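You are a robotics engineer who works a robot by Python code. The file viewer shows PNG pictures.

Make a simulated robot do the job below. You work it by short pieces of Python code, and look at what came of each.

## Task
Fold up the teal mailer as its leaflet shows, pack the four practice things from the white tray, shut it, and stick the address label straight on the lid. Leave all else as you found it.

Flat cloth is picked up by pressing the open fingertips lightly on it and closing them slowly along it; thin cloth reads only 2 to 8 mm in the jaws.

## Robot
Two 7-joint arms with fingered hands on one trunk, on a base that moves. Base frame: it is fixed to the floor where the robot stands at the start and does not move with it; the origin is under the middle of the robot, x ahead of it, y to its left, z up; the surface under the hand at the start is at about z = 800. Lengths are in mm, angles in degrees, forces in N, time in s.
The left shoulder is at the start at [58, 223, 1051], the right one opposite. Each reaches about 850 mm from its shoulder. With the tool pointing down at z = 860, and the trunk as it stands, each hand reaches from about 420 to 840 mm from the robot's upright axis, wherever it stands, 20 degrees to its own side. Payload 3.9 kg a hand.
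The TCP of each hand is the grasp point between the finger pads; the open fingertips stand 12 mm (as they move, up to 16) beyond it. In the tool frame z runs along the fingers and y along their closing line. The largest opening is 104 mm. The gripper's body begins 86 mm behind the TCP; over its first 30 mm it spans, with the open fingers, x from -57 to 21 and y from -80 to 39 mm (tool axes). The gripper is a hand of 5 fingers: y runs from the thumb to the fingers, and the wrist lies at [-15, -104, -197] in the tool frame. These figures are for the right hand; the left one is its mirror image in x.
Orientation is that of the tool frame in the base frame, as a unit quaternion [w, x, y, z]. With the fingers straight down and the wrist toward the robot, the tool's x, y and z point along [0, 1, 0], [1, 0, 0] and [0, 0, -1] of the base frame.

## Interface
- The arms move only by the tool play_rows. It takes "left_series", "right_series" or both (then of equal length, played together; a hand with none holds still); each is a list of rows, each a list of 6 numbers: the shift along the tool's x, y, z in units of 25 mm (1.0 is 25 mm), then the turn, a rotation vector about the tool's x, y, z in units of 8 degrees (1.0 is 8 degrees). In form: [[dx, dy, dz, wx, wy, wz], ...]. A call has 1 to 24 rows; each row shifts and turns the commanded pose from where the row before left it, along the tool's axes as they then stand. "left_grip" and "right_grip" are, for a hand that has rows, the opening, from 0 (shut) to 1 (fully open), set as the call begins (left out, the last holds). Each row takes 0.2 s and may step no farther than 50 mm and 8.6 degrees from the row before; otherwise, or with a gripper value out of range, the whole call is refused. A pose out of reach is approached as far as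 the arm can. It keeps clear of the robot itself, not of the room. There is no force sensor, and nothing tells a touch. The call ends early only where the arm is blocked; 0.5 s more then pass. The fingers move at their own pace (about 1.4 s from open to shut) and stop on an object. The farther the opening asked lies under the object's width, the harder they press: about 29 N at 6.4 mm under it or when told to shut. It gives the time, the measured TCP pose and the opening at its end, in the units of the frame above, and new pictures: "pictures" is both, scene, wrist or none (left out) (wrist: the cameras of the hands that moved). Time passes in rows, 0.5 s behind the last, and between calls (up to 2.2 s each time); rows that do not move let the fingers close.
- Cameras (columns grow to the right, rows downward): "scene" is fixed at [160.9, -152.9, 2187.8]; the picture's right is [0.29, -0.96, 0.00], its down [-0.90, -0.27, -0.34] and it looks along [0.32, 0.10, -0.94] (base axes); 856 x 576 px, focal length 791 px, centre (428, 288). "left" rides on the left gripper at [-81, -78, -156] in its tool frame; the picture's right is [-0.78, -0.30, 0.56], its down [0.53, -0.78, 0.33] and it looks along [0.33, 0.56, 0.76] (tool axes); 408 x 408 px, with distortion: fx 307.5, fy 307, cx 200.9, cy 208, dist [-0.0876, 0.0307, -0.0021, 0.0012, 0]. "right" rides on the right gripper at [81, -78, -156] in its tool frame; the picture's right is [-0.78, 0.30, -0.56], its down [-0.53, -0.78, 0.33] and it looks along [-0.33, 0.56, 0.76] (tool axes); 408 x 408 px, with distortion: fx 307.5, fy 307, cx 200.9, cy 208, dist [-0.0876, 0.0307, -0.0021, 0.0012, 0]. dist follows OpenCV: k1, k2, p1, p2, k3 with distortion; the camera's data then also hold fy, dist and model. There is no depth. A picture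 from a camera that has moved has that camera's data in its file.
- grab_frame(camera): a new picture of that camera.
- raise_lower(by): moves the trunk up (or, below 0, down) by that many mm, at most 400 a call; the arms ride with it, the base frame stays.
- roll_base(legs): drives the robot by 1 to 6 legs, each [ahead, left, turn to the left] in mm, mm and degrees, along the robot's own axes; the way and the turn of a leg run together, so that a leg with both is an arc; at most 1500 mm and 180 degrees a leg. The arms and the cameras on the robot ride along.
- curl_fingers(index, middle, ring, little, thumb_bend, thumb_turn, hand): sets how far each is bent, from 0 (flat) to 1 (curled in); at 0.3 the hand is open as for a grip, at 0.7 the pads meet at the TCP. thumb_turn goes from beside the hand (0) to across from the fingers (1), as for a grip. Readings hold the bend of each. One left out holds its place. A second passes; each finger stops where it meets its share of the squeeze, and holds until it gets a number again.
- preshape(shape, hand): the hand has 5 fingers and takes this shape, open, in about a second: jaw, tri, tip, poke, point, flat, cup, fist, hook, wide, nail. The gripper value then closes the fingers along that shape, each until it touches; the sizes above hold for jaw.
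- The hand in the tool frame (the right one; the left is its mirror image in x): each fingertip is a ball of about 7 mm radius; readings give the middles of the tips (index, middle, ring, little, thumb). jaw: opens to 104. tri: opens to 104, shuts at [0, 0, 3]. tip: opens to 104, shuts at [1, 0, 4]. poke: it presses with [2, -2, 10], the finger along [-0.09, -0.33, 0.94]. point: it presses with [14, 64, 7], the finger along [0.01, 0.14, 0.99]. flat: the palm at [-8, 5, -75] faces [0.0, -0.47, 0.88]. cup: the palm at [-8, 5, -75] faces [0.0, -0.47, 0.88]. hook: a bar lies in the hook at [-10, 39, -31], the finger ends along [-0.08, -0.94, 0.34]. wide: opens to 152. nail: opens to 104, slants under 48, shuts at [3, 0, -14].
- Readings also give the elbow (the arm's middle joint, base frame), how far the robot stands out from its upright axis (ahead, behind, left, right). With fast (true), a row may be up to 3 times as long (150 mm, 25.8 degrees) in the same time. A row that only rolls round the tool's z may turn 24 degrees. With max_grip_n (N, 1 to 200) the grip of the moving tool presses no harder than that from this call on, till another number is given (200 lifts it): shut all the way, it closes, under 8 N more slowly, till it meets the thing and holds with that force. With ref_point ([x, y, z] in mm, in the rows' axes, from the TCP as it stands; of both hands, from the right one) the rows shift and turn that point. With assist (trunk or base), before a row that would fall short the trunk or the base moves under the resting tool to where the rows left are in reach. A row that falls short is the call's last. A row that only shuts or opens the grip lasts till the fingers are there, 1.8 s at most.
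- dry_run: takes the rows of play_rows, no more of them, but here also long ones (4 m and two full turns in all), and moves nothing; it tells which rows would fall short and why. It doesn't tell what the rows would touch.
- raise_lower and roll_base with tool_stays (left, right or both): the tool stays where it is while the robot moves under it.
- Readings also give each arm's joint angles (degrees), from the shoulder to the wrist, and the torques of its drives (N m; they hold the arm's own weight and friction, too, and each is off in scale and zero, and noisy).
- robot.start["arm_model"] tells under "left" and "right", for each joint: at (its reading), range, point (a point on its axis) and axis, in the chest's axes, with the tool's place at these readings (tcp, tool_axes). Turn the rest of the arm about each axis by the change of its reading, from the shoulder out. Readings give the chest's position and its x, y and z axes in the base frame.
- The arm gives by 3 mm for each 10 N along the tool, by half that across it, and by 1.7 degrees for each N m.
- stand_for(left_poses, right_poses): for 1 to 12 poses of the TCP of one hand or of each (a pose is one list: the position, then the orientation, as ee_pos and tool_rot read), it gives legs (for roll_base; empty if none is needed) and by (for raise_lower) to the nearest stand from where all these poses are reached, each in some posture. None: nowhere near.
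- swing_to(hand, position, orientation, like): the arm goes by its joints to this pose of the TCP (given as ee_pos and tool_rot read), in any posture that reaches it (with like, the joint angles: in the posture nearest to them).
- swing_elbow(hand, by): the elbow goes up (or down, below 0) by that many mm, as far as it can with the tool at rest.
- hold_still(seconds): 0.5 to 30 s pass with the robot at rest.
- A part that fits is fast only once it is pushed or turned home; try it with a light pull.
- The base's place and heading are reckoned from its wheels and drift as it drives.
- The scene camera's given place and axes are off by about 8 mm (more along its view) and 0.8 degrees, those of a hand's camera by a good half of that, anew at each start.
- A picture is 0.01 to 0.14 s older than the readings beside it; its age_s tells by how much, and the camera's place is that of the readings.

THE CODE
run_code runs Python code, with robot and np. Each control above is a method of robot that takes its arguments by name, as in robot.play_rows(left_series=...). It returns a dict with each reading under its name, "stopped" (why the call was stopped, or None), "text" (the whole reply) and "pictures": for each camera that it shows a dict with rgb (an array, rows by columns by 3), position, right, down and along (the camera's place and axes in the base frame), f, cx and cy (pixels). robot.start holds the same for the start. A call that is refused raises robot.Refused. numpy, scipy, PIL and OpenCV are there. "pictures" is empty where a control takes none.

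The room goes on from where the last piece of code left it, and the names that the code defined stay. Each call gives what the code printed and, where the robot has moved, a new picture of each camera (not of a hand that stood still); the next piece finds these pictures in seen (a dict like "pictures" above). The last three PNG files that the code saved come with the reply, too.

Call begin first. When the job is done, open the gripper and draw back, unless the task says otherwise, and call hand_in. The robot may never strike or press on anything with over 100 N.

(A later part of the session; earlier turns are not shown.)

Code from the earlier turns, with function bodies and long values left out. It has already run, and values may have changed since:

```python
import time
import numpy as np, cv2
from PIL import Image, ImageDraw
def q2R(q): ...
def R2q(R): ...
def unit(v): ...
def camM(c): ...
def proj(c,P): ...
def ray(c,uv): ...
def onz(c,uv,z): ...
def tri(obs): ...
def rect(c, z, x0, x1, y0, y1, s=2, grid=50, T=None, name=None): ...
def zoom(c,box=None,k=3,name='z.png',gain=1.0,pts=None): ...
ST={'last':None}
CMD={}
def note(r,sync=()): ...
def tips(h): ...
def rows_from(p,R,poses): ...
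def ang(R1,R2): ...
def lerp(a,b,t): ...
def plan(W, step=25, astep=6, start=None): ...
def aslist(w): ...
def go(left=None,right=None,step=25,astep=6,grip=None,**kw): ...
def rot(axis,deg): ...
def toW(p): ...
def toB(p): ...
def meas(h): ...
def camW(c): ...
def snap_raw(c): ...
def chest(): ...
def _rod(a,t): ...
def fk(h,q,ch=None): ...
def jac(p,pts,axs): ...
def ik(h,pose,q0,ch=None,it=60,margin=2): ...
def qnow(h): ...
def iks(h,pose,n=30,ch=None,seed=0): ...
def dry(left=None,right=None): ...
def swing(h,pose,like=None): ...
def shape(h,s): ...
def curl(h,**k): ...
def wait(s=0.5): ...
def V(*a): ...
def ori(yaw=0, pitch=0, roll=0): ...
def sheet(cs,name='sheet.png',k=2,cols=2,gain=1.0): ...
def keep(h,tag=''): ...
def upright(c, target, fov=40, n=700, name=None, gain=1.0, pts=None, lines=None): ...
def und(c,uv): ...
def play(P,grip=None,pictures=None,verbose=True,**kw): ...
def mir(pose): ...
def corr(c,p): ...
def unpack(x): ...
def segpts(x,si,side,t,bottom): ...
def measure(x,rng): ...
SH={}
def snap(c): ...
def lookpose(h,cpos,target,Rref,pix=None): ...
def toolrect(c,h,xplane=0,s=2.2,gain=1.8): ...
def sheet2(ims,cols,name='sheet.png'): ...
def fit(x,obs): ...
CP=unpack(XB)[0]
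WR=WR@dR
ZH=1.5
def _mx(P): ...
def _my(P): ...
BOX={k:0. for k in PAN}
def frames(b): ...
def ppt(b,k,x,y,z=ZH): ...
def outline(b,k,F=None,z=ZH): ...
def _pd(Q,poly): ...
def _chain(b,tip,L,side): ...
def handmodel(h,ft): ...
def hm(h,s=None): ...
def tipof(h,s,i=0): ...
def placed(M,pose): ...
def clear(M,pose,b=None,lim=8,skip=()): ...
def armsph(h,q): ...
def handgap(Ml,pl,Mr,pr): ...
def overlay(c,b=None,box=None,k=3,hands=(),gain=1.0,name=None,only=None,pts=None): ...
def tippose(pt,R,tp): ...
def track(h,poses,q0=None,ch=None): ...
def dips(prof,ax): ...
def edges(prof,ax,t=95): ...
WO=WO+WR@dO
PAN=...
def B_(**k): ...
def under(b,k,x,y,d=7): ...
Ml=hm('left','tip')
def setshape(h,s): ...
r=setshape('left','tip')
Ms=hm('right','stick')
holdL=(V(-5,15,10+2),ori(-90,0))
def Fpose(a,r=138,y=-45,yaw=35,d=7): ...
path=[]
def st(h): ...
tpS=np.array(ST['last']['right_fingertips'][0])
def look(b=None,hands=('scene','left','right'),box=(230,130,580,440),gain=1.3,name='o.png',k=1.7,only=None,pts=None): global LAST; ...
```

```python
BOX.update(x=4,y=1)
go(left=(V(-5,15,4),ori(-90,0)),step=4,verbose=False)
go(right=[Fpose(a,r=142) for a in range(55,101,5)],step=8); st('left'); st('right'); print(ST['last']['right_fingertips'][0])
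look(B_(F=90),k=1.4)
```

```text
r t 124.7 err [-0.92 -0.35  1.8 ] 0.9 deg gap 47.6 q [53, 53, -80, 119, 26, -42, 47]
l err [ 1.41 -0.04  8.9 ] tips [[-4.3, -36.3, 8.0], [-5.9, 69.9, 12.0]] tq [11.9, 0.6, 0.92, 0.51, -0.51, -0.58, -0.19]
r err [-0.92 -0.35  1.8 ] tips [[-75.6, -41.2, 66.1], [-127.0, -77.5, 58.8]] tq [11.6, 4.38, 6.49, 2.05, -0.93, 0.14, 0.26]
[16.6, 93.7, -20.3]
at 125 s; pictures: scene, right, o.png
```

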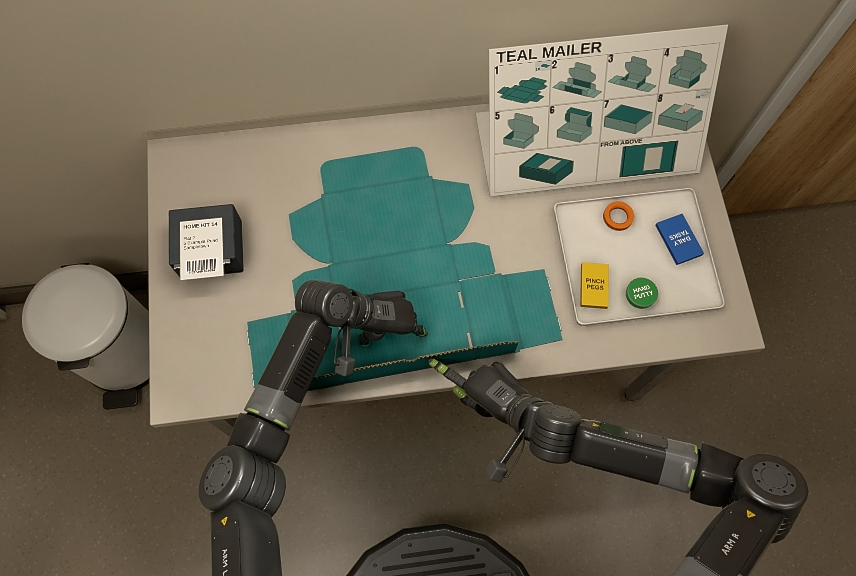

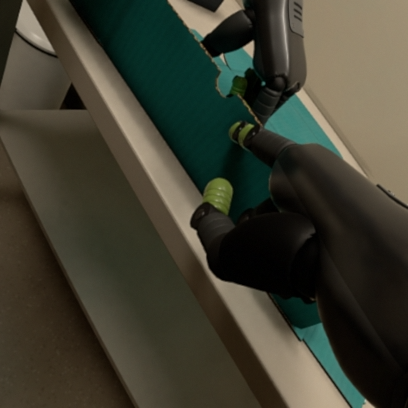

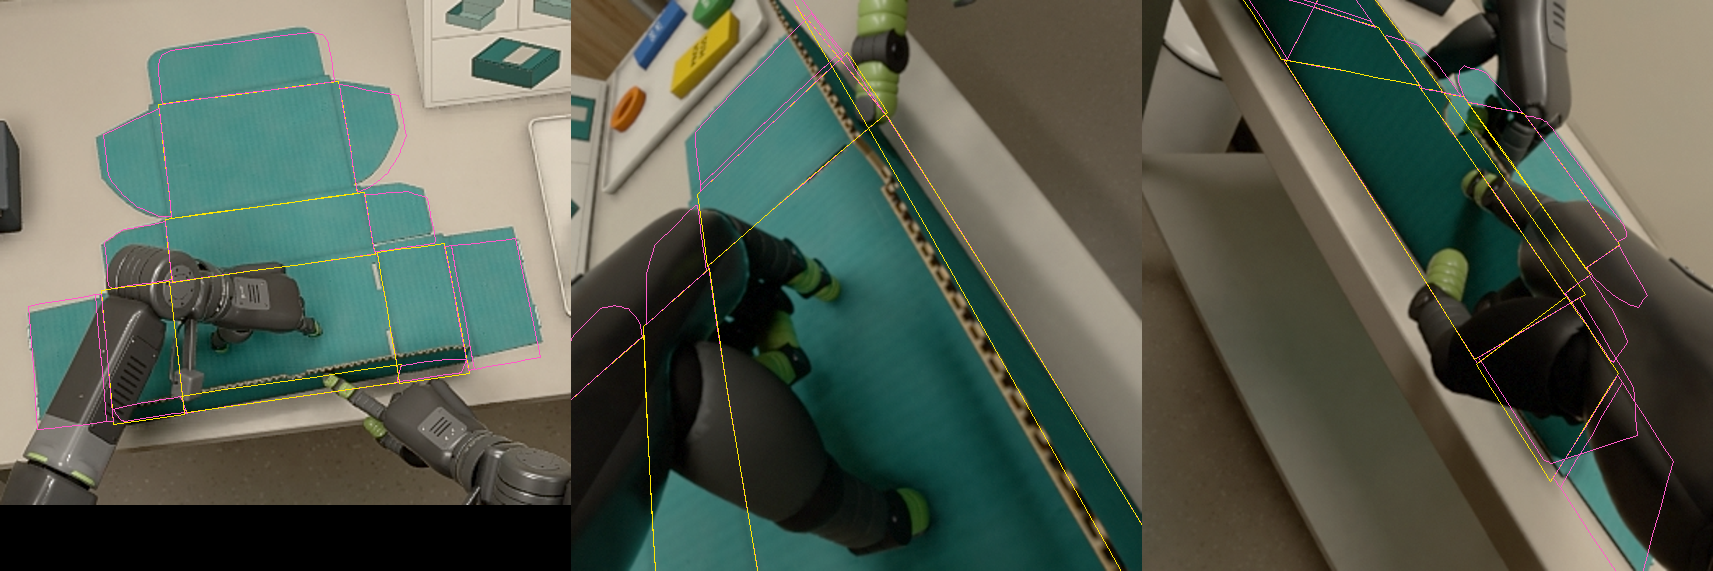

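```python
lib5=r'''
def edgesamples(b,ds=6,only=None):
    F=frames(b); Ps=[];Ts=[];K=[];Fr=[]
    for k in PAN:
        if only is not None and k not in only: continue
        key=(k,ds)
        if key not in _ES:
            P=np.array(PAN[k][3],float); pp=[];tt=[];ff=[]
            for i in range(len(P)):
                a,c=P[i],P[(i+1)%len(P)]; L=np.linalg.norm(c-a); n=max(1,int(L/ds))
                for t in (np.arange(n)+.5)/n:
                    q=a+(c-a)*t; pp.append([q[0],q[1],ZH]); tt.append([*(c-a)/L,0])
                    ff.append(not any(j!=k and _pd(np.array([[q[0],q[1],ZH]]),PAN[j][3])[0]<-1.2 for j in PAN))
            _ES[key]=(np.array(pp),np.array(tt),np.array(ff))
        pp,tt,ff=_ES[key]; t,R=F[k]; Ps.append(pp@R.T+t);Ts.append(tt@R.T);K+= [k]*len(pp);Fr.append(ff)
    return np.concatenate(Ps),np.concatenate(Ts),np.array(K),np.concatenate(Fr),F
_ES={}
def robotspheres():
    S=[]
    for h in ('left','right'):
        M=hm(h); S.append(np.c_[placed(M,meas(h)),M[0][:,3]+1.5]); q=qnow(h); S.append(armsph(h,q))
        pts=fk(h,q)[2]; S.append(np.array([list(pts[1]+(pts[3]-pts[1])*t)+[60] for t in np.linspace(0,1,7)]))
    return np.concatenate(S)
def visible(c,P,K,F,sph=None):
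    o=c['position']; vis=np.ones(len(P),bool); D=P-o; L=np.linalg.norm(D,axis=1); U=D/L[:,None]
    for k,(t,R) in F.items():
        ol=(o-t)@R; ul=U@R; s=(ZH-ol[2])/np.where(abs(ul[:,2])<1e-6,1e-6,ul[:,2]); Q=ol+ul*s[:,None]
        A=np.array(PAN[k][3],float);Bv=np.roll(A,-1,0)-A; Dq=Q[:,None,:2]-A[None]
        cr=Bv[None,:,0]*Dq[:,:,1]-Bv[None,:,1]*Dq[:,:,0]; ins=(cr>=0).all(1)|(cr<=0).all(1)
        vis&=~(ins&(s>0)&(s<L-4)&(K!=k))
    if sph is not None:
        Cc=sph[:,:3]-o; cn=np.linalg.norm(Cc,axis=1); ok=cn>sph[:,3]+12; Cc=Cc[ok]; r=sph[ok,3]
        s=U@Cc.T; d2=(Cc*Cc).sum(1)[None]-s*s
        vis&=~((d2<r[None]**2)&(s>0)&(s<L[:,None])).any(1)
    return vis
def prep(c):
    a=c['rgb'].astype(np.float32); ch=(a[:,:,1]+a[:,:,2]-2*a[:,:,0])/(a[:,:,1]+a[:,:,2]+2*a[:,:,0]+12); lu=np.log(a[:,:,1]+8)
    teal=cv2.dilate(((ch>.1)&(a[:,:,2]>.7*a[:,:,1])).astype(np.uint8),np.ones((7,7)))
    c['G']={}
    for s in (1.0,2.5):
        g=[]
        for im,w in((ch,3.),(lu,1.)):
            m=cv2.GaussianBlur(im,(0,0),s)*w*s; g+= [cv2.Sobel(m,cv2.CV_32F,1,0)/8*teal,cv2.Sobel(m,cv2.CV_32F,0,1)/8*teal]
        c['G'][s]=np.dstack(g)
    return c
def score(b,cs,s=1.0,only=None):
    P,T,K,Fr,F=edgesamples(b,6,only); tot=0
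    for c in cs:
        v=visible(c,P,K,F,c.get('sph')); uv=proj(c,P); t=proj(c,P+T)-uv; tl=np.linalg.norm(t,axis=1); t/=tl[:,None]+1e-9
        H_,W_=c['rgb'].shape[:2]; v&=(uv[:,0]>2)&(uv[:,0]<W_-3)&(uv[:,1]>2)&(uv[:,1]<H_-3)
        if not v.any(): continue
        u=uv[v].astype(np.float32); g=cv2.remap(c['G'][s],u[None,:,0],u[None,:,1],cv2.INTER_LINEAR)[0]; t=t[v]
        n=np.abs(g[:,0]*t[:,1]-g[:,1]*t[:,0])+np.abs(g[:,2]*t[:,1]-g[:,3]*t[:,0]); a=np.abs(g[:,0]*t[:,0]+g[:,1]*t[:,1])+np.abs(g[:,2]*t[:,0]+g[:,3]*t[:,1])
        w=np.minimum(1,tl[v]*6/3.)
        tot+=(w*(np.sqrt(np.maximum(n-a,0)+.01)-.2)).sum()
    return tot
def desc(k): return [j for j in PAN if j==k or (PAN[j][0] is not None and k in anc(j))]
def anc(j):
    o=[]
    while PAN[j][0] is not None: j=PAN[j][0]; o.append(j)
    return o
def fitbox(b,cs,keys,wide=None,pose=True,prange=12):
    b=dict(b); wide=wide or {}
    def line(k,vals,s,only=None):
        sc=[score(dict(b,**{k:v}),cs,s,only) for v in vals]; b[k]=float(vals[int(np.argmax(sc))])
    if pose:
        from scipy.optimize import minimize
        for s,d in((2.5,prange/2),(1.0,2)):
            f=lambda p:-score(dict(b,x=p[0],y=p[1],yaw=p[2]/4),cs,s); p0=V(b['x'],b['y'],b['yaw']*4)
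            r=minimize(f,p0,method='Nelder-Mead',options=dict(initial_simplex=np.vstack([p0,p0+np.eye(3)*d]),xatol=.2,fatol=.1,maxfev=90)); b.update(x=r.x[0],y=r.x[1],yaw=r.x[2]/4)
    for k in keys:
        w=wide.get(k,14); line(k,b[k]+np.arange(-w,w+.1,2),1.0 if w<15 else 2.5,[k]+(['I'+k[1]] if k[0]=='P' else []))
    for k in keys: line(k,b[k]+np.arange(-3,3.1,.5),1.0,desc(k))
    if pose:
        for k,d in(('x',1.5),('y',1.5),('yaw',.5)): line(k,b[k]+np.linspace(-d,d,7),1.0)
    return b
def grab(hands=('scene','left','right')):
    global LAST
    sph=robotspheres(); LAST={h:prep(dict(snap(h),sph=sph,hand=h)) for h in hands}; return list(LAST.values())
def overlay(c,b=None,box=None,k=3,gain=1.0,only=None,pts=None,hands=()):
    im=zoom(c,box,k,None,gain,pts); d=ImageDraw.Draw(im); o=V(*(box or (0,0))[:2])
    if b is not None:
        P,T,K,Fr,F=edgesamples(b,6,only); v=visible(c,P,K,F,c.get('sph'))
        A=(proj(c,P[v]-T[v]*1.3)+.5-o)*k;Bq=(proj(c,P[v]+T[v]*1.3)+.5-o)*k
        for a,b_,kk in zip(A,Bq,K[v]):
            if min(a.min(),b_.min())>-2000: d.line([tuple(a),tuple(b_)],fill=(255,230,0) if kk[0] in 'FBlSb' else (255,90,200),width=1)
    for M,pose in hands:
        P=placed(M,pose); uv=(proj(c,P)+.5-o)*k; rr=M[0][:,3]*c['f']*k/((P-c['position'])@c['along'])
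        for (u,v),r in zip(uv,rr):
            if r>0: d.ellipse([u-r,v-r,u+r,v+r],outline=(0,200,255))
    return im
SBOX=(230,130,580,440)
def show(b=None,cs=None,box=None,gain=1.3,name='o.png',k=1.4,only=None,pts=None):
    cs=cs or list(LAST.values()); box=box or SBOX
    sheet2([overlay(c,b,box if c['hand']=='scene' else None,k=(408*k/max(box[2]-box[0],box[3]-box[1]) if c['hand']=='scene' else k),gain=gain,only=only,pts=pts) for c in cs],3,name)
def pb(b=None):
    b=b or BOX; print({k:round(float(v),1) for k,v in b.items() if abs(v)>.01})
def upd(keys=(),wide=None,hands=('scene','left','right'),pose=True,**init):
    cs=grab(hands); BOX.update(init); BOX.update(fitbox(BOX,cs,keys,wide,pose)); pb()
'''
open('lib5.py','w').write(lib5); exec(lib5)
t0=time.time(); upd(['F'],F=92,yaw=2,x=8); print(time.time()-t0)
go(right=[Fpose(a,r=142) for a in range(95,29,-5)],step=8); st('left')
upd(['F'],wide={'F':30},F=65); show(BOX)
wait(5); upd(['F'],pose=False); wait(10); upd(['F'],pose=False)
```

```text
{'F': 96.0, 'x': 6.7, 'y': -0.5, 'yaw': 2.4}
15.330644130706787
r t 133.3 err [-0.85 -0.84  1.57] 0.5 deg gap 50.4 q [-4, 37, -36, 106, -49, -3, 75]
l err [1.14 0.31 8.8 ] tips [[-3.7, -36.2, 9.5], [-6.2, 70.2, 12.0]] tq [12.12, 0.28, 1.05, 0.95, -0.47, -0.46, -0.11]
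{'F': 62.5, 'x': 10.1, 'yaw': 2.4}
{'F': 62.5, 'x': 10.1, 'yaw': 2.4}
{'F': 61.5, 'x': 10.1, 'yaw': 2.4}
at 151 s; pictures: scene, right, o.png
```

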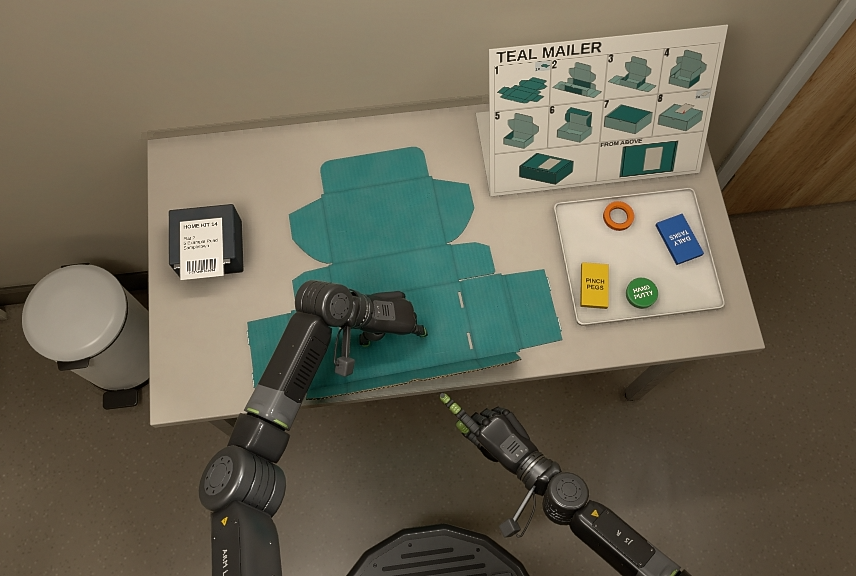

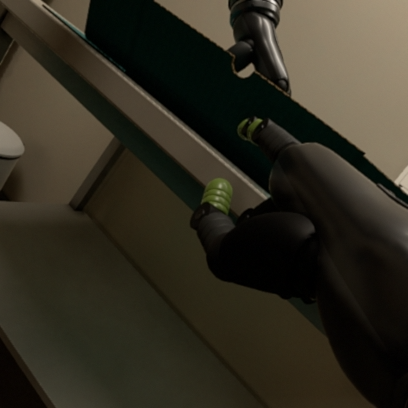

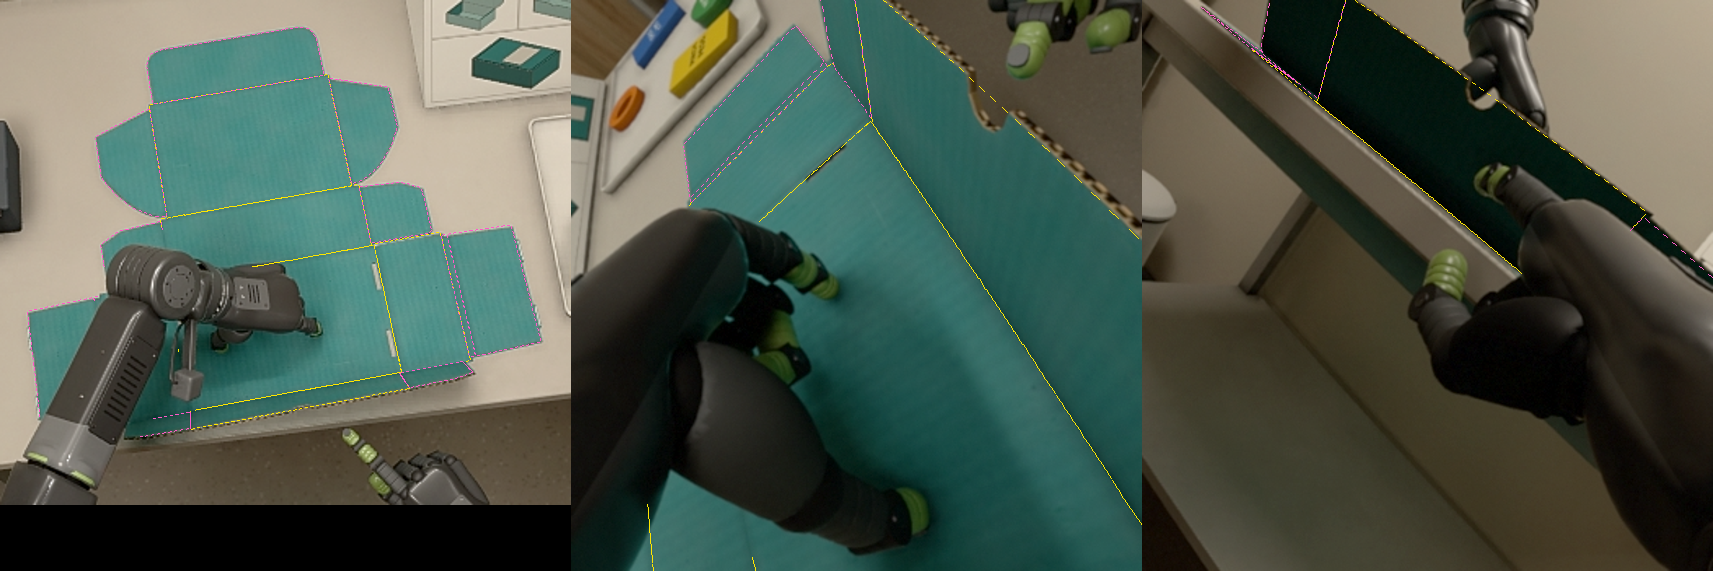

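```python
def chk(h,poses,M,bs,other=None,lim=2,skip=('indexT','index3')):
    for i,(p,b) in enumerate(zip(poses,bs)):
        c=clear(M,p,b,lim=lim,skip=skip); g=None
        if other is not None:
            g=handgap(other[0],other[1],M,p); g=g if g[0]<20 else None
        if c or g: print(i,c,g)
    t=track(h,plan({h:poses},60,15)[h]); print('ik',max(e for q,e in t),t[0][0],t[-1][0])
go(left=(V(-5,15,22),ori(-90,0)),step=8,verbose=False)
go(left=[(V(18,0,22),ori(-88,0)),(V(18,0,5),ori(-88,0))],step=8); st('left')
A=list(range(50,131,5)); path=[Fpose(a,r=141,y=-22,yaw=30) for a in A]
chk('right',path,Ms,[B_(F=a) for a in A],(hm('left'),meas('left')))
go(right=path[:-1],step=10); st('left')
upd(['F'],F=120); show(BOX)
go(right=path[-2:3:-1],step=10)
upd(['F'],wide={'F':20},F=90); show(BOX,name='o2.png')
```

```text
l t 156.2 err [0.06 1.33 5.7 ] 0.2 deg gap 99.0 q [64, 4, -53, 38, 80, -70, -68]
l err [0.06 1.33 5.7 ] tips [[20.3, -57.0, 8.8], [16.6, 62.1, 10.2]] tq [15.29, -0.83, 2.61, 2.16, 0.28, 0.29, -0.15]
ik 0.2 [15, 44, -61, 115, -31, -31, 71] [56, 41, -75, 110, 37, -60, 42]
r t 160.5 err [ 0.2  -1.22  4.53] 1.2 deg gap 51.9 q [54, 42, -73, 113, 34, -58, 43]
l err [ 0.81 -0.8   7.2 ] tips [[21.1, -51.9, 9.3], [15.6, 55.4, 11.1]] tq [14.37, 0.85, 1.31, 1.45, -0.41, -0.2, -0.15]
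{'F': 121.0, 'x': 9.0, 'y': -2.6, 'yaw': 2.9}
r t 165.5 err [ 0.23 -1.73  1.56] 0.2 deg gap 50.5 q [29, 48, -68, 121, -7, -41, 60]
{'F': 89.5, 'x': 9.3, 'y': -3.6, 'yaw': 3.7}
at 166 s; pictures: scene, right, left, o.png, o2.png
```

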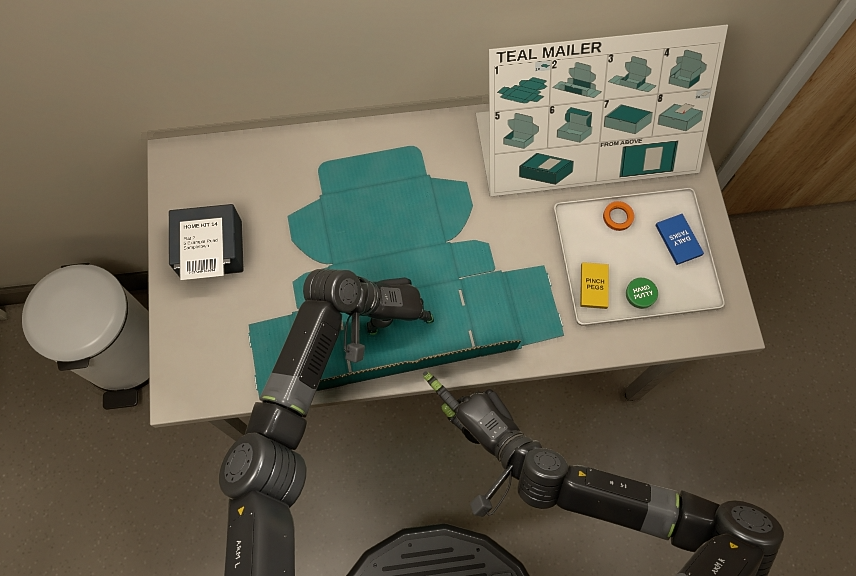

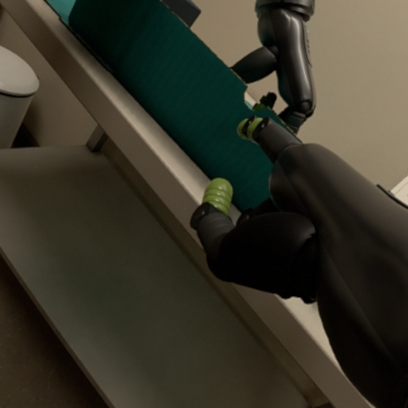

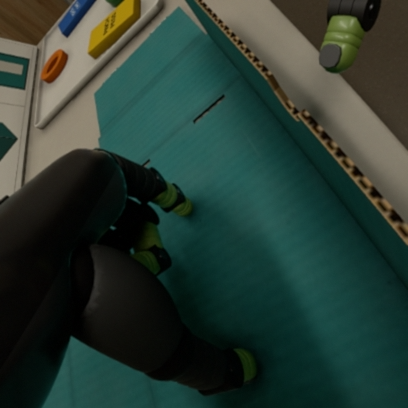

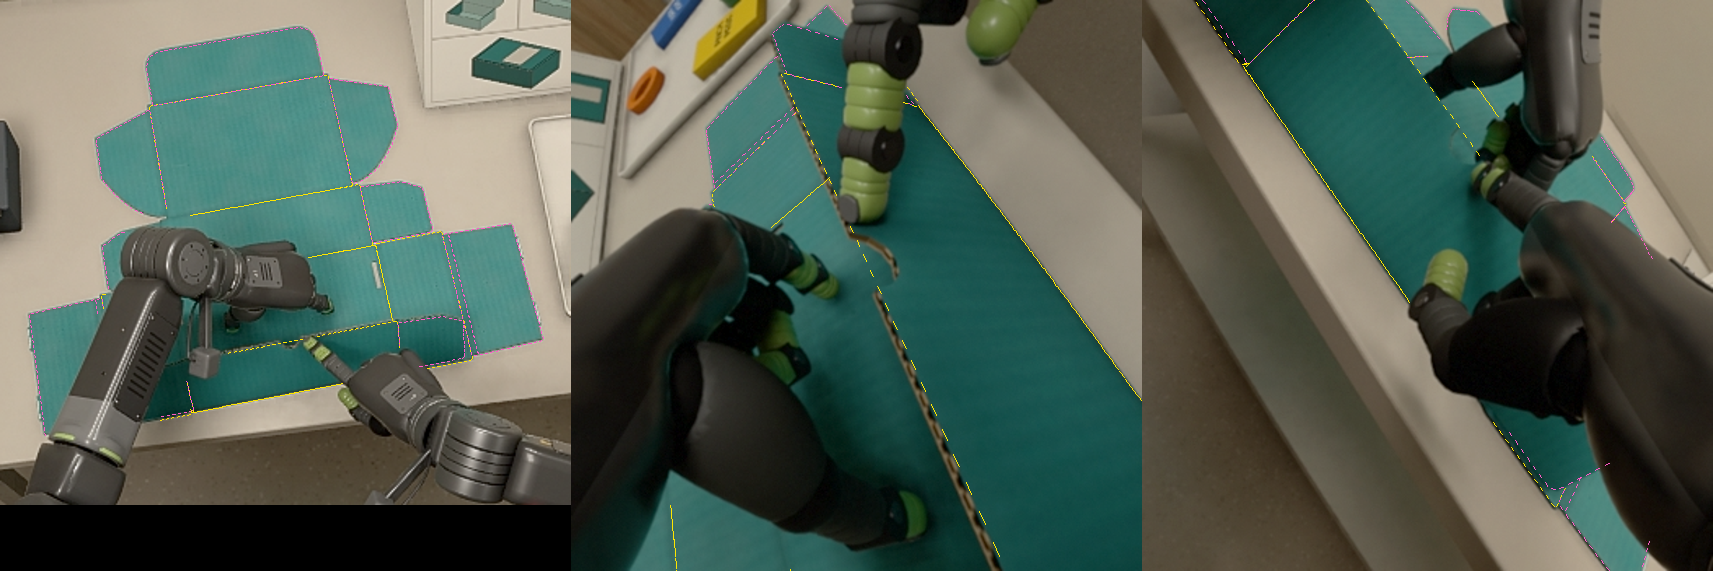

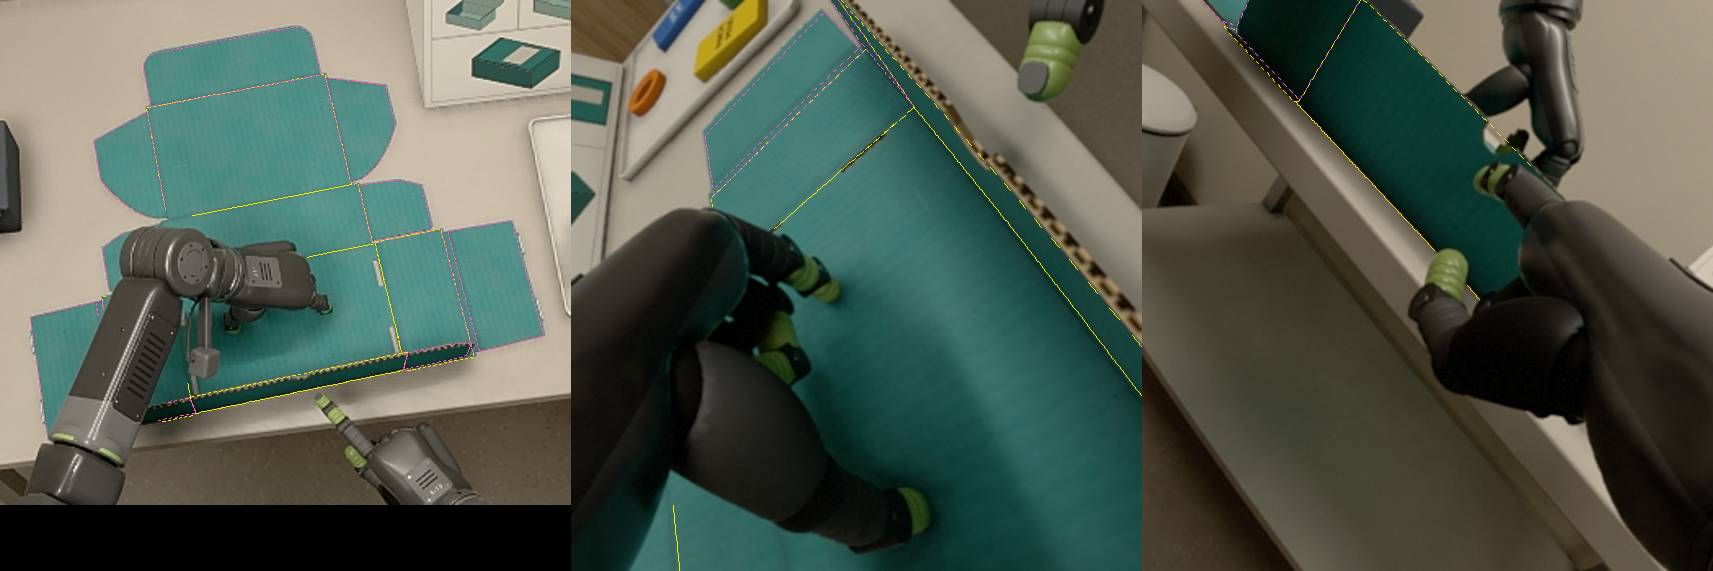

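```python
def basepose():
    x,y,hd=ST['last']['robot x, y, heading']; p=toW([x,y,800]); return p[0],p[1],hd-np.degrees(np.arctan2(WR[1,0],WR[0,0]))
print(basepose(),chest()[0])
def chest_for(x,y,hd,z):
    fwd=np.interp(z,[100,257,378,480],[68,19.5,-18.7,-30]); pit=np.interp(z,[100,257,378,480],[19,9.7,2.4,0])
    R=rot([0,0,1],hd); return (V(x,y,z)+R@V(fwd,1.5,0),R@rot([0,1,0],pit))
def RfromYZ(y,z): 
    z=unit(z); y=unit(np.array(y,float)-z*(z@np.array(y,float))); return np.c_[np.cross(y,z),y,z]
def dustgrip(b,tilt=0,inpl=10,r=245,yy=-140):
    t,R=frames(b)['lid']; p=t+R@V(r,yy,ZH); Rt=R@RfromYZ(V(0,0,-1),V(np.sin(np.radians(inpl)),np.cos(np.radians(inpl)),0))
    if tilt:
        c=ppt(b,'base',-77,0,0); Q=rot([0,1,0],-tilt); p=c+Q@(p-c); Rt=Q@Rt
    return p,Rt
def flatpose(h,tip,yaw,slope,roll=0,sh='flat',i=1):
    R=rot([0,0,1],yaw)@rot([0,1,0],slope)@rot([1,0,0],roll)@ori(0,33)
    return tippose(tip,R,tipof(h,sh,i))
b0=B_(x=-20,y=20,yaw=0)
Lp=[(V(-97,50,55),ori(0,0)),(V(-124,50,48),ori(0,30)),flatpose('left',V(25,-50,10),-25,35)]
Rp=[dustgrip(b0,14)]+[dustgrip(dict(b0,B=a)) for a in (25,60,90,125)]
for st_ in [(-470,-110,22,300),(-480,-60,20,260),(-450,-150,30,330),(-500,-120,25,260)]:
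    ch=chest_for(*st_); print(st_)
    for h,Ps in (('left',Lp),('right',Rp)):
        s=iks(h,Ps[0],12,ch); 
        if not s: print(h,'none'); continue
        for m,q in s[:2]: print(' ',h,track(h,Ps,q,ch))
```

```text
(np.float64(-564.9791280916957), np.float64(14.292842979496697), np.float64(-0.8563060604353936)) [-584.24   11.28  380.2 ]
(-470, -110, 22, 300)
  left [([113, 24, -116, 127, -130, 64, -84], 0.0), ([127, -9, -145, 142, -162, 90, -23], 18.5), ([130, -7, -145, 114, -155, 23, -54], 0.1)]
  left [([57, 21, -59, 127, -149, 102, -127], 0.0), ([127, -9, -145, 142, -162, 90, -23], 18.5), ([130, -7, -145, 114, -155, 23, -54], 0.1)]
  right [([60, 58, -57, 81, -69, 41, -66], 0.0), ([55, 60, -56, 86, -72, 31, -73], 0.1), ([30, 65, -33, 109, -116, 10, -58], 0.3), ([2, 53, -10, 121, -150, -1, -63], 0.0), ([-9, 46, -12, 118, -162, -32, -92], 0.1)]
  right [([86, 61, -97, 81, -42, 30, -80], 0.1), ([80, 63, -93, 86, -43, 20, -90], 0.1), ([73, 74, -88, 110, -60, -9, -102], 0.1), ([60, 78, -85, 121, -83, -35, -113], 0.0), ([50, 73, -91, 118, -112, -61, -131], 0.0)]
(-480, -60, 20, 260)
  left [([131, 12, -119, 127, -118, 58, -73], 0.0), ([122, 0, -129, 142, -159, 96, -41], 9.3), ([133, -4, -133, 115, -129, 30, -77], 0.1)]
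  left [([68, 13, -63, 127, -145, 111, -116], 0.3), ([116, 5, -125, 142, -162, 99, -49], 9.3), ([127, 1, -127, 115, -126, 37, -87], 0.0)]
  right [([57, 59, -42, 81, -72, 54, -66], 0.0), ([51, 61, -40, 86, -73, 43, -74], 0.0), ([34, 74, -32, 110, -79, 11, -88], 0.3), ([8, 81, -20, 123, -98, -21, -95], 0.2), ([-3, 76, -25, 123, -126, -49, -114], 0.1)]
  right [([62, 61, -50, 81, 112, -50, 113], 0.2), ([56, 63, -48, 86, 111, -40, 104], 0.1), ([40, 76, -40, 110, 108, -8, 87], 0.2), ([11, 82, -24, 123, 83, 22, 84], 0.1), ([1, 77, -30, 123, 56, 50, 65], 0.1)]
(-450, -150, 30, 330)
  left [([101, 26, -112, 123, -135, 61, -96], 0.0), ([7, 21, -30, 135, -162, 58, -170], 33.4), ([39, 10, -54, 110, -149, 84, -170], 0.0)]
  left [([108, 23, -118, 123, -135, 56, -91], 0.0), ([7, 21, -30, 135, -162, 58, -170], 33.4), ([39, 10, -54, 110, -149, 84, -170], 0.0)]
  right [([73, 69, -89, 89, -50, 21, -73], 0.1), ([67, 70, -87, 92, -52, 11, -82], 0.2), ([76, 78, -102, 114, -57, -23, -105], 0.0), ([68, 79, -106, 124, -77, -49, -121], 0.0), ([57, 70, -112, 118, -104, -75, -144], 0.0)]
  right [([25, 42, -6, 89, -102, 60, -58], 0.0), ([20, 41, -4, 92, -105, 51, -66], 0.0), ([3, 41, 3, 114, -119, 30, -77], 0.1), ([-12, 42, 0, 124, -127, 1, -96], 0.0), ([-17, 47, -15, 118, -148, -37, -112], 0.0)]
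(-500, -120, 25, 260)
  left [([126, 19, -117, 121, -119, 55, -89], 0.1), ([143, -13, -145, 140, -162, 76, -17], 13.5), ([140, -11, -145, 110, -151, 12, -54], 0.3)]
  left [([67, 16, -57, 121, -143, 103, -129], 0.2), ([143, -13, -145, 140, -162, 76, -17], 13.5), ([140, -11, -145, 110, -151, 12, -54], 0.3)]
  right [([67, 62, -59, 81, -67, 44, -63], 0.0), ([62, 64, -58, 86, -70, 33, -70], 0.0), ([41, 73, -40, 110, -121, 9, -45], 0.2), ([4, 58, -3, 123, -162, 3, -45], 0.2), ([-9, 47, -3, 123, -162, -26, -87], 0.0)]
  right [([64, 61, -53, 81, -70, 46, -62], 0.0), ([59, 63, -52, 86, -73, 35, -69], 0.0), ([40, 73, -39, 110, -120, 10, -46], 0.1), ([4, 57, -3, 123, -161, 3, -46], 0.2), ([-9, 47, -3, 123, -162, -26, -87], 0.0)]
at 166 s; pictures: none, as the robot has not moved
```

```python
b0=B_(x=-20,y=20,yaw=0)
Lp=[(V(-97,30,160),ori(0,0)),(V(-97,30,50),ori(0,0)),(V(-80,30,150),ori(0,-10)),(V(-70,30,245),ori(0,-22)),(V(-97,30,50),ori(0,0)),flatpose('left',V(10,-40,100),-30,35),flatpose('left',V(25,-50,10),-30,35)]
Rp=[(V(150,-200,75),RfromYZ(V(0,0,-1),V(.17,1,0)))]+[dustgrip(dict(b0,B=a)) for a in (15,35,60,90,110,125)]
for st_ in [(-490,-100,22,320),(-510,-80,25,300),(-470,-110,22,380),(-500,-40,25,330)]:
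    ch=chest_for(*st_); print(st_)
    print(' L',track('left',Lp,V(70,40,-40,110,60,-95,30),ch))
    print(' R',track('right',Rp,V(60,58,-57,81,-69,41,-66),ch))
Mf=hm('left','flat'); Mj=hm('right','jaw')
for a in (0,60,90,110,125): print(a,clear(Mf,Lp[-1],dict(b0,B=a),lim=6),clear(Mj,dustgrip(dict(b0,B=max(a,15))),dict(b0,B=max(a,15)),lim=6),handgap(Mf,Lp[-1],Mj,dustgrip(dict(b0,B=max(a,15)))))
print(onz(LAST['scene'],(440,524),-550),onz(LAST['scene'],(440,524),-700))
```

```text
(-490, -100, 22, 320)
 L [([72, 14, -59, 121, 43, -108, 59], 0.0), ([61, 19, -69, 120, 30, -95, 59], 0.0), ([74, 10, -58, 109, 50, -108, 55], 0.0), ([93, 6, -58, 89, 72, -113, 53], 0.1), ([69, 21, -77, 120, 34, -91, 66], 0.0), ([76, 22, -75, 114, 56, -75, 36], 0.0), ([68, 20, -81, 106, 46, -66, 34], 0.2)]
 R [([51, 69, -54, 82, -55, 53, -70], 0.0), ([55, 51, -54, 67, -65, 43, -80], 0.0), ([49, 59, -52, 85, -70, 26, -85], 0.0), ([39, 67, -48, 102, -78, 4, -95], 0.2), ([20, 69, -40, 114, -102, -21, -101], 0.1), ([14, 68, -42, 114, -117, -38, -110], 0.3), ([12, 65, -45, 111, -130, -49, -116], 0.1)]
(-510, -80, 25, 300)
 L [([78, 6, -60, 113, 44, -107, 59], 0.0), ([67, 11, -70, 114, 32, -96, 59], 0.0), ([79, 2, -59, 101, 51, -108, 54], 0.0), ([97, -3, -57, 79, 70, -113, 50], 0.0), ([73, 13, -76, 114, 36, -92, 65], 0.0), ([79, 13, -73, 107, 57, -78, 34], 0.0), ([71, 11, -80, 100, 48, -68, 32], 0.2)]
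 R [([50, 74, -51, 80, -50, 56, -73], 0.0), ([55, 57, -51, 67, -61, 46, -82], 0.0), ([47, 65, -47, 85, -63, 29, -89], 0.0), ([27, 71, -30, 102, -60, 9, -111], 0.0), ([-1, 42, 9, 115, -68, 19, -148], 0.1), ([15, -11, 45, 116, -90, 76, -170], 2.1), ([26, -21, 62, 121, -93, 99, -170], 53.2)]
(-470, -110, 22, 380)
 L [([61, 19, -63, 122, 36, -100, 57], 0.0), ([50, 23, -71, 117, 23, -86, 57], 0.0), ([63, 15, -61, 111, 44, -102, 53], 0.0), ([78, 8, -56, 95, 63, -113, 51], 0.0), ([52, 23, -74, 117, 24, -85, 59], 0.0), ([62, 24, -74, 112, 48, -71, 30], 0.0), ([55, 21, -79, 101, 40, -61, 28], 0.3)]
 R [([44, 63, -56, 77, -54, 48, -76], 0.0), ([48, 44, -55, 59, -61, 41, -90], 0.0), ([41, 53, -51, 78, -66, 23, -96], 0.0), ([23, 55, -36, 96, -71, 8, -114], 0.0), ([-2, 24, 3, 106, -71, 27, -164], 0.0), ([-13, -5, 18, 112, -86, 55, -170], 106.0), ([-28, -3, 11, 117, -84, 55, -170], 211.6)]
(-500, -40, 25, 330)
 L [([73, 2, -65, 112, 39, -106, 62], 0.0), ([63, 6, -76, 110, 28, -94, 63], 0.0), ([75, -1, -63, 100, 46, -106, 57], 0.0), ([91, -8, -58, 80, 65, -113, 52], 0.0), ([67, 7, -79, 110, 30, -92, 67], 0.0), ([74, 8, -77, 105, 51, -76, 37], 0.0), ([66, 6, -83, 96, 43, -67, 35], 0.2)]
 R [([43, 75, -51, 75, -44, 57, -83], 0.1), ([49, 57, -50, 62, -55, 48, -92], 0.0), ([38, 66, -42, 81, -52, 30, -103], 0.0), ([11, 67, -16, 98, -42, 15, -134], 0.0), ([-9, 41, 13, 110, -49, 24, -168], 0.0), ([22, -19, 62, 112, -95, 95, -170], 36.6), ([18, -21, 65, 117, -84, 98, -170], 63.7)]
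0 {'base:indexT': 5.6, 'base:middle3': 4.8, 'base:middleT': 0.0, 'base:ringT': 4.4, 'F:palm': 5.4, 'F:thumb1': -4.9, 'table:middleT': 3.0} {'table:index1': -8.8, 'table:index2': -8.5, 'table:index3': -7.5, 'table:indexT': -7.0, 'table:palm': -4.4, 'table:middle1': -9.4, 'table:middle2': -8.5, 'table:middle3': -7.5, 'table:middleT': -7.0, 'table:ring1': -9.4, 'table:ring2': -8.5, 'table:ring3': -7.5, 'table:ringT': -7.0, 'table:little1': -8.8, 'table:little2': -8.5, 'table:little3': -7.5, 'table:littleT': -7.0} (171.1, 'middleT', 'littleT')
60 {'base:indexT': 5.6, 'base:middle3': 4.8, 'base:middleT': 0.0, 'base:ringT': 4.4, 'F:palm': 5.4, 'F:thumb1': -4.9, 'table:middleT': 3.0} {} (162.1, 'middleT', 'littleT')
90 {'base:indexT': 5.6, 'base:middle3': 4.8, 'base:middleT': 0.0, 'base:ringT': 4.4, 'F:palm': 5.4, 'F:thumb1': -4.9, 'table:middleT': 3.0} {} (123.6, 'palm', 'thumbT')
110 {'base:indexT': 5.6, 'base:middle3': 4.8, 'base:middleT': 0.0, 'base:ringT': 4.4, 'F:palm': 5.4, 'F:thumb1': -4.9, 'table:middleT': 3.0} {} (95.3, 'thumb3', 'thumbT')
125 {'base:indexT': 5.6, 'base:middle3': 4.8, 'base:middleT': 0.0, 'base:ringT': 4.4, 'F:palm': 5.4, 'F:thumb1': -4.9, 'B:ring2': 4.5, 'B:ring3': 4.5, 'table:middleT': 3.0} {'table:wrist': -10.7} (77.8, 'thumbT', 'thumbT')
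[-313.23  -29.94 -550.  ] [-305.75  -33.92 -700.  ]
at 166 s; pictures: none, as the robot has not moved
```

```python
go(left=[(CMD['left'][0]+V(0,0,20),CMD['left'][1]),(CMD['left'][0]+V(0,10,150),CMD['left'][1])],right=[(CMD['right'][0]+V(-10,-10,10),CMD['right'][1]),(CMD['right'][0]+V(-10,-50,130),CMD['right'][1])],step=20)
go(left=(V(-90,180,220),ori(-35,0)),right=(V(-110,-190,210),ori(20,0)),step=35)
shape('left','jaw');shape('right','jaw')
upd(['F']); B0=dict(BOX)
def moveto(x,y,hd,z=None,**kw):
    bx,by,bh=basepose(); d=rot([0,0,1],-bh)@V(x-bx,y-by,0)
    legs=[[float(d[0]),float(d[1]),0]]+([[0,0,float(hd-bh)]] if abs(hd-bh)>.5 else [])
    r=note(robot.roll_base(legs=legs,**kw),('left','right')); print(r['stopped'],basepose())
    if z is not None:
        r=note(robot.raise_lower(by=float(z-chest()[0][2]),tool_stays='both'),('left','right')); print(r['stopped'],chest()[0])
moveto(-490,-100,22,320)
print(meas('left')[0],meas('right')[0])
```

```text
l t 169.8 err [0.37 2.92 1.6 ] 0.2 deg gap 96.0 q [74, 10, -51, 53, 83, -82, -53]
r t 169.8 err [-0.46 -2.57  0.46] 0.1 deg gap 50.5 q [43, 64, -63, 139, 17, -48, 55]
l t 172.9 err [-1.56  0.77  2.  ] 0.2 deg gap 96.0 q [62, 48, -43, 115, 67, -84, 19]
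r t 172.9 err [-0.45 -0.45 -0.2 ] 0.6 deg gap 50.5 q [73, 58, -61, 121, 65, -77, 38]
{'F': 86.0, 'x': 9.3, 'y': -3.0, 'yaw': 3.7}
None (np.float64(-489.55047437881797), np.float64(-99.69478002871756), np.float64(22.143693939564606))
None [-492.7  -101.19  319.2 ]
[-120.53  240.19  222.8 ] [   7.45 -109.13  211.5 ]
at 181 s; pictures: scene, right, left
```

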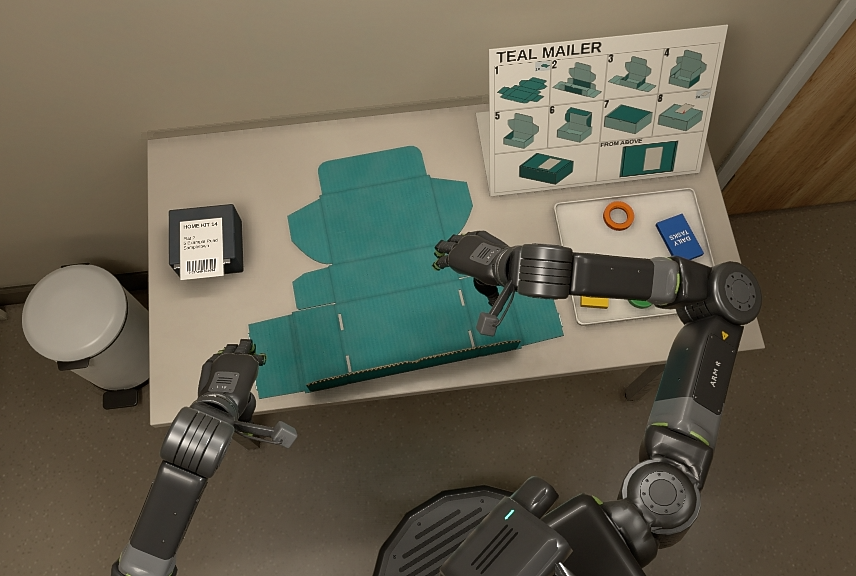

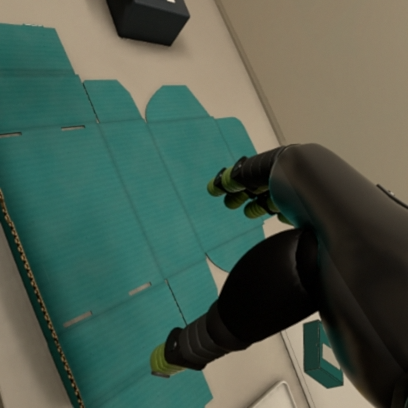

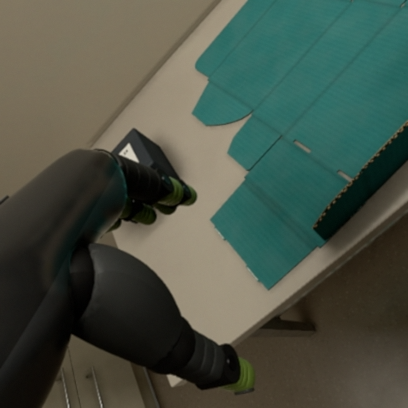

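```python
SCENE={k:v for k,v in snap('scene').items() if k!='rgb'}
def snap(c):
    if c=='scene': return dict(SCENE,rgb=robot.grab_frame(camera='scene')['pictures']['scene']['rgb'])
    return corr(snap_raw(c),CP[c])
def shiftW(bs,bh):
    # bh: box pose seen by the hands in present W; bs: true pose. Move the robot frame.
    global WO,WR
    Q=rot([0,0,1],bs['yaw']-bh['yaw']); t=V(bs['x'],bs['y'],0)-Q@V(bh['x'],bh['y'],0)
    for h in CMD: CMD[h]=(Q@CMD[h][0]+t,Q@CMD[h][1])
    WR=WR@Q.T; WO=WO-WR@t; print('shift',t,bs['yaw']-bh['yaw'])
cs=grab(); bs=fitbox(BOX,cs[:1],['F']); pb(bs)
bl=fitbox(bs,cs[1:2],['F']); br=fitbox(bs,cs[2:],['F']); bh=fitbox(bs,cs[1:],['F']); pb(bl);pb(br);pb(bh)
show(bh)
```

```text
{'F': 76.5, 'x': 8.8, 'y': -2.4, 'yaw': 3.7}
{'F': 71.5, 'x': 9.7, 'y': -4.1, 'yaw': 3.4}
{'F': 83.5, 'x': 9.1, 'y': -0.1, 'yaw': 3.8}
{'F': 86.5, 'x': 9.8, 'y': -0.2, 'yaw': 3.5}
at 183 s; pictures: o.png
```

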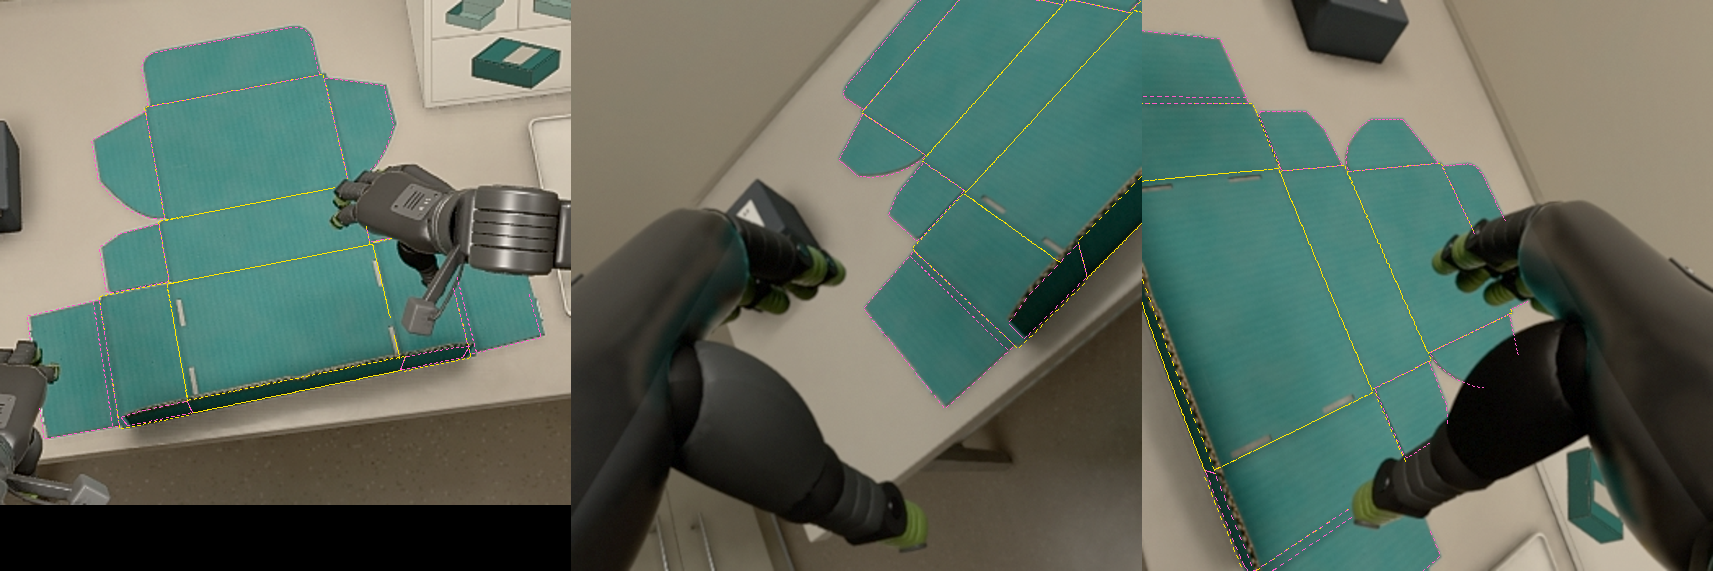

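```python
shiftW(bs,dict(bh,y=-1.2))
def prep(c):
    a=c['rgb'].astype(np.float32); ch=(a[:,:,1]+a[:,:,2]-2*a[:,:,0])/(a[:,:,1]+a[:,:,2]+2*a[:,:,0]+12); lu=np.log(a[:,:,1]+8)
    teal=cv2.dilate(((ch>.1)&(a[:,:,2]>.7*a[:,:,1])).astype(np.uint8),np.ones((7,7)))
    c['G']={}
    cl=cv2.morphologyEx(ch,cv2.MORPH_CLOSE,np.ones((9,9) if c['hand']!='scene' else (5,5))); ridge=np.clip(cl-ch-.04,0,.4)*teal
    for s in (1.0,2.5):
        g=[]
        for im,w in((ch,3.),(lu,1.)):
            m=cv2.GaussianBlur(im,(0,0),s)*w*s; g+= [cv2.Sobel(m,cv2.CV_32F,1,0)/8*teal,cv2.Sobel(m,cv2.CV_32F,0,1)/8*teal]
        c['G'][s]=(np.dstack(g),cv2.GaussianBlur(ridge,(0,0),s)*s)
    return c
def score(b,cs,s=1.0,only=None):
    P,T,K,Fr,F=edgesamples(b,6,only); tot=0
    for c in cs:
        uv=proj(c,P); H_,W_=c['rgb'].shape[:2]; v=(uv[:,0]>2)&(uv[:,0]<W_-3)&(uv[:,1]>2)&(uv[:,1]<H_-3)
        if not v.any(): continue
        v[v]=visible(c,P[v],K[v],F,c.get('sph'))
        if not v.any(): continue
        t=proj(c,P[v]+T[v])-uv[v]; tl=np.linalg.norm(t,axis=1); t/=tl[:,None]+1e-9
        u=uv[v].astype(np.float32); g=cv2.remap(c['G'][s][0],u[None,:,0],u[None,:,1],cv2.INTER_LINEAR)[0]; rd=cv2.remap(c['G'][s][1],u[None,:,0],u[None,:,1],cv2.INTER_LINEAR)[0]
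        n=np.abs(g[:,0]*t[:,1]-g[:,1]*t[:,0])+np.abs(g[:,2]*t[:,1]-g[:,3]*t[:,0]); a=np.abs(g[:,0]*t[:,0]+g[:,1]*t[:,1])+np.abs(g[:,2]*t[:,0]+g[:,3]*t[:,1])
        w=np.minimum(1,tl*6/3.)
        tot+=(w*(np.sqrt(np.maximum(n-a,0)+.01)-.2+6*rd*Fr[v])).sum()
    return tot
t0=time.time(); upd(['F'],F=87); print(time.time()-t0)
def bp(x,y,z): return ppt(BOX,'base',x,y,z)
def bori(yaw=0,pitch=0,roll=0): return ori(yaw+BOX['yaw'],pitch,roll)
PU=RfromYZ(V(0,0,-1),V(.17,1,0))
g=ppt(BOX,'F',-77-46,-5); gl=(g,bori(0,0))
go(left=(g+V(0,0,110),gl[1]),right=(V(60,-300,200),ori(70,0)),step=30,grip={'left':.4})
go(left=gl,step=15)
print(qnow('right'),track('right',plan({'right':[(V(120,-260,150),PU)]},60,15)['right']))
print([(round(m),q.round()) for m,q in iks('right',(V(120,-260,150),PU),20)][:8])
grab(); show(BOX)
```

```text
shift [-1.01 -1.26  0.  ] 0.1974771480501123
{'F': 87.0, 'x': 9.6, 'y': -2.0, 'yaw': 3.7}
12.553809642791748
l t 190.2 err [-1.26  0.2  -1.84] 0.2 deg gap 41.3 q [83, 10, -71, 112, 47, -101, 71]
r t 190.2 err [ 0.61  0.17 -2.5 ] 0.2 deg gap 96.4 q [70, 82, -47, 101, 108, -76, -29]
l t 192.2 err [ 0.46  1.27 -2.84] 0.2 deg gap 41.3 q [76, 13, -84, 110, 37, -88, 75]
[ 69.7  81.9 -46.8 101.1 107.9 -75.9 -29.3] [([71, 79, -47, 97, 108, -79, -17], 0.0), ([71, 77, -48, 92, 109, -80, -6], 0.0), ([71, 76, -49, 88, 110, -81, 4], 0.0), ([70, 75, -50, 85, 113, -81, 15], 0.0), ([69, 74, -51, 82, 115, -81, 25], 0.0), ([68, 75, -52, 81, 118, -79, 36], 0.0), ([66, 76, -53, 80, 121, -77, 48], 0.0), ([64, 77, -55, 81, 125, -74, 59], 0.0), ([62, 78, -56, 82, 128, -70, 71], 0.0), ([61, 80, -57, 84, 131, -66, 83], 0.0), ([59, 82, -58, 87, 133, -61, 97], 0.0), ([59, 83, -60, 90, 134, -56, 110], 0.0)]
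[(54, array([ 87.,  84., -92.,  90., -40.,  54., -73.])), (54, array([ 38.,  80., -35.,  90., -52.,  60., -66.])), (54, array([ 32.,  78., -27.,  90., -54.,  61., -65.])), (44, array([ 22.,  69.,  -6.,  90., -67.,  71., -59.])), (15, array([ -33.,  132.,  -14.,   91., -145.,  -51.,   54.])), (13, array([-53.,  98.,  43.,  91., -32.,  50., -79.])), (8, array([  30.,   36.,   24.,   91., -102.,  107.,  -55.])), (7, array([ -37.,  140.,  -21.,   91.,   49.,   58., -135.]))]
at 193 s; pictures: scene, right, left, o.png
```

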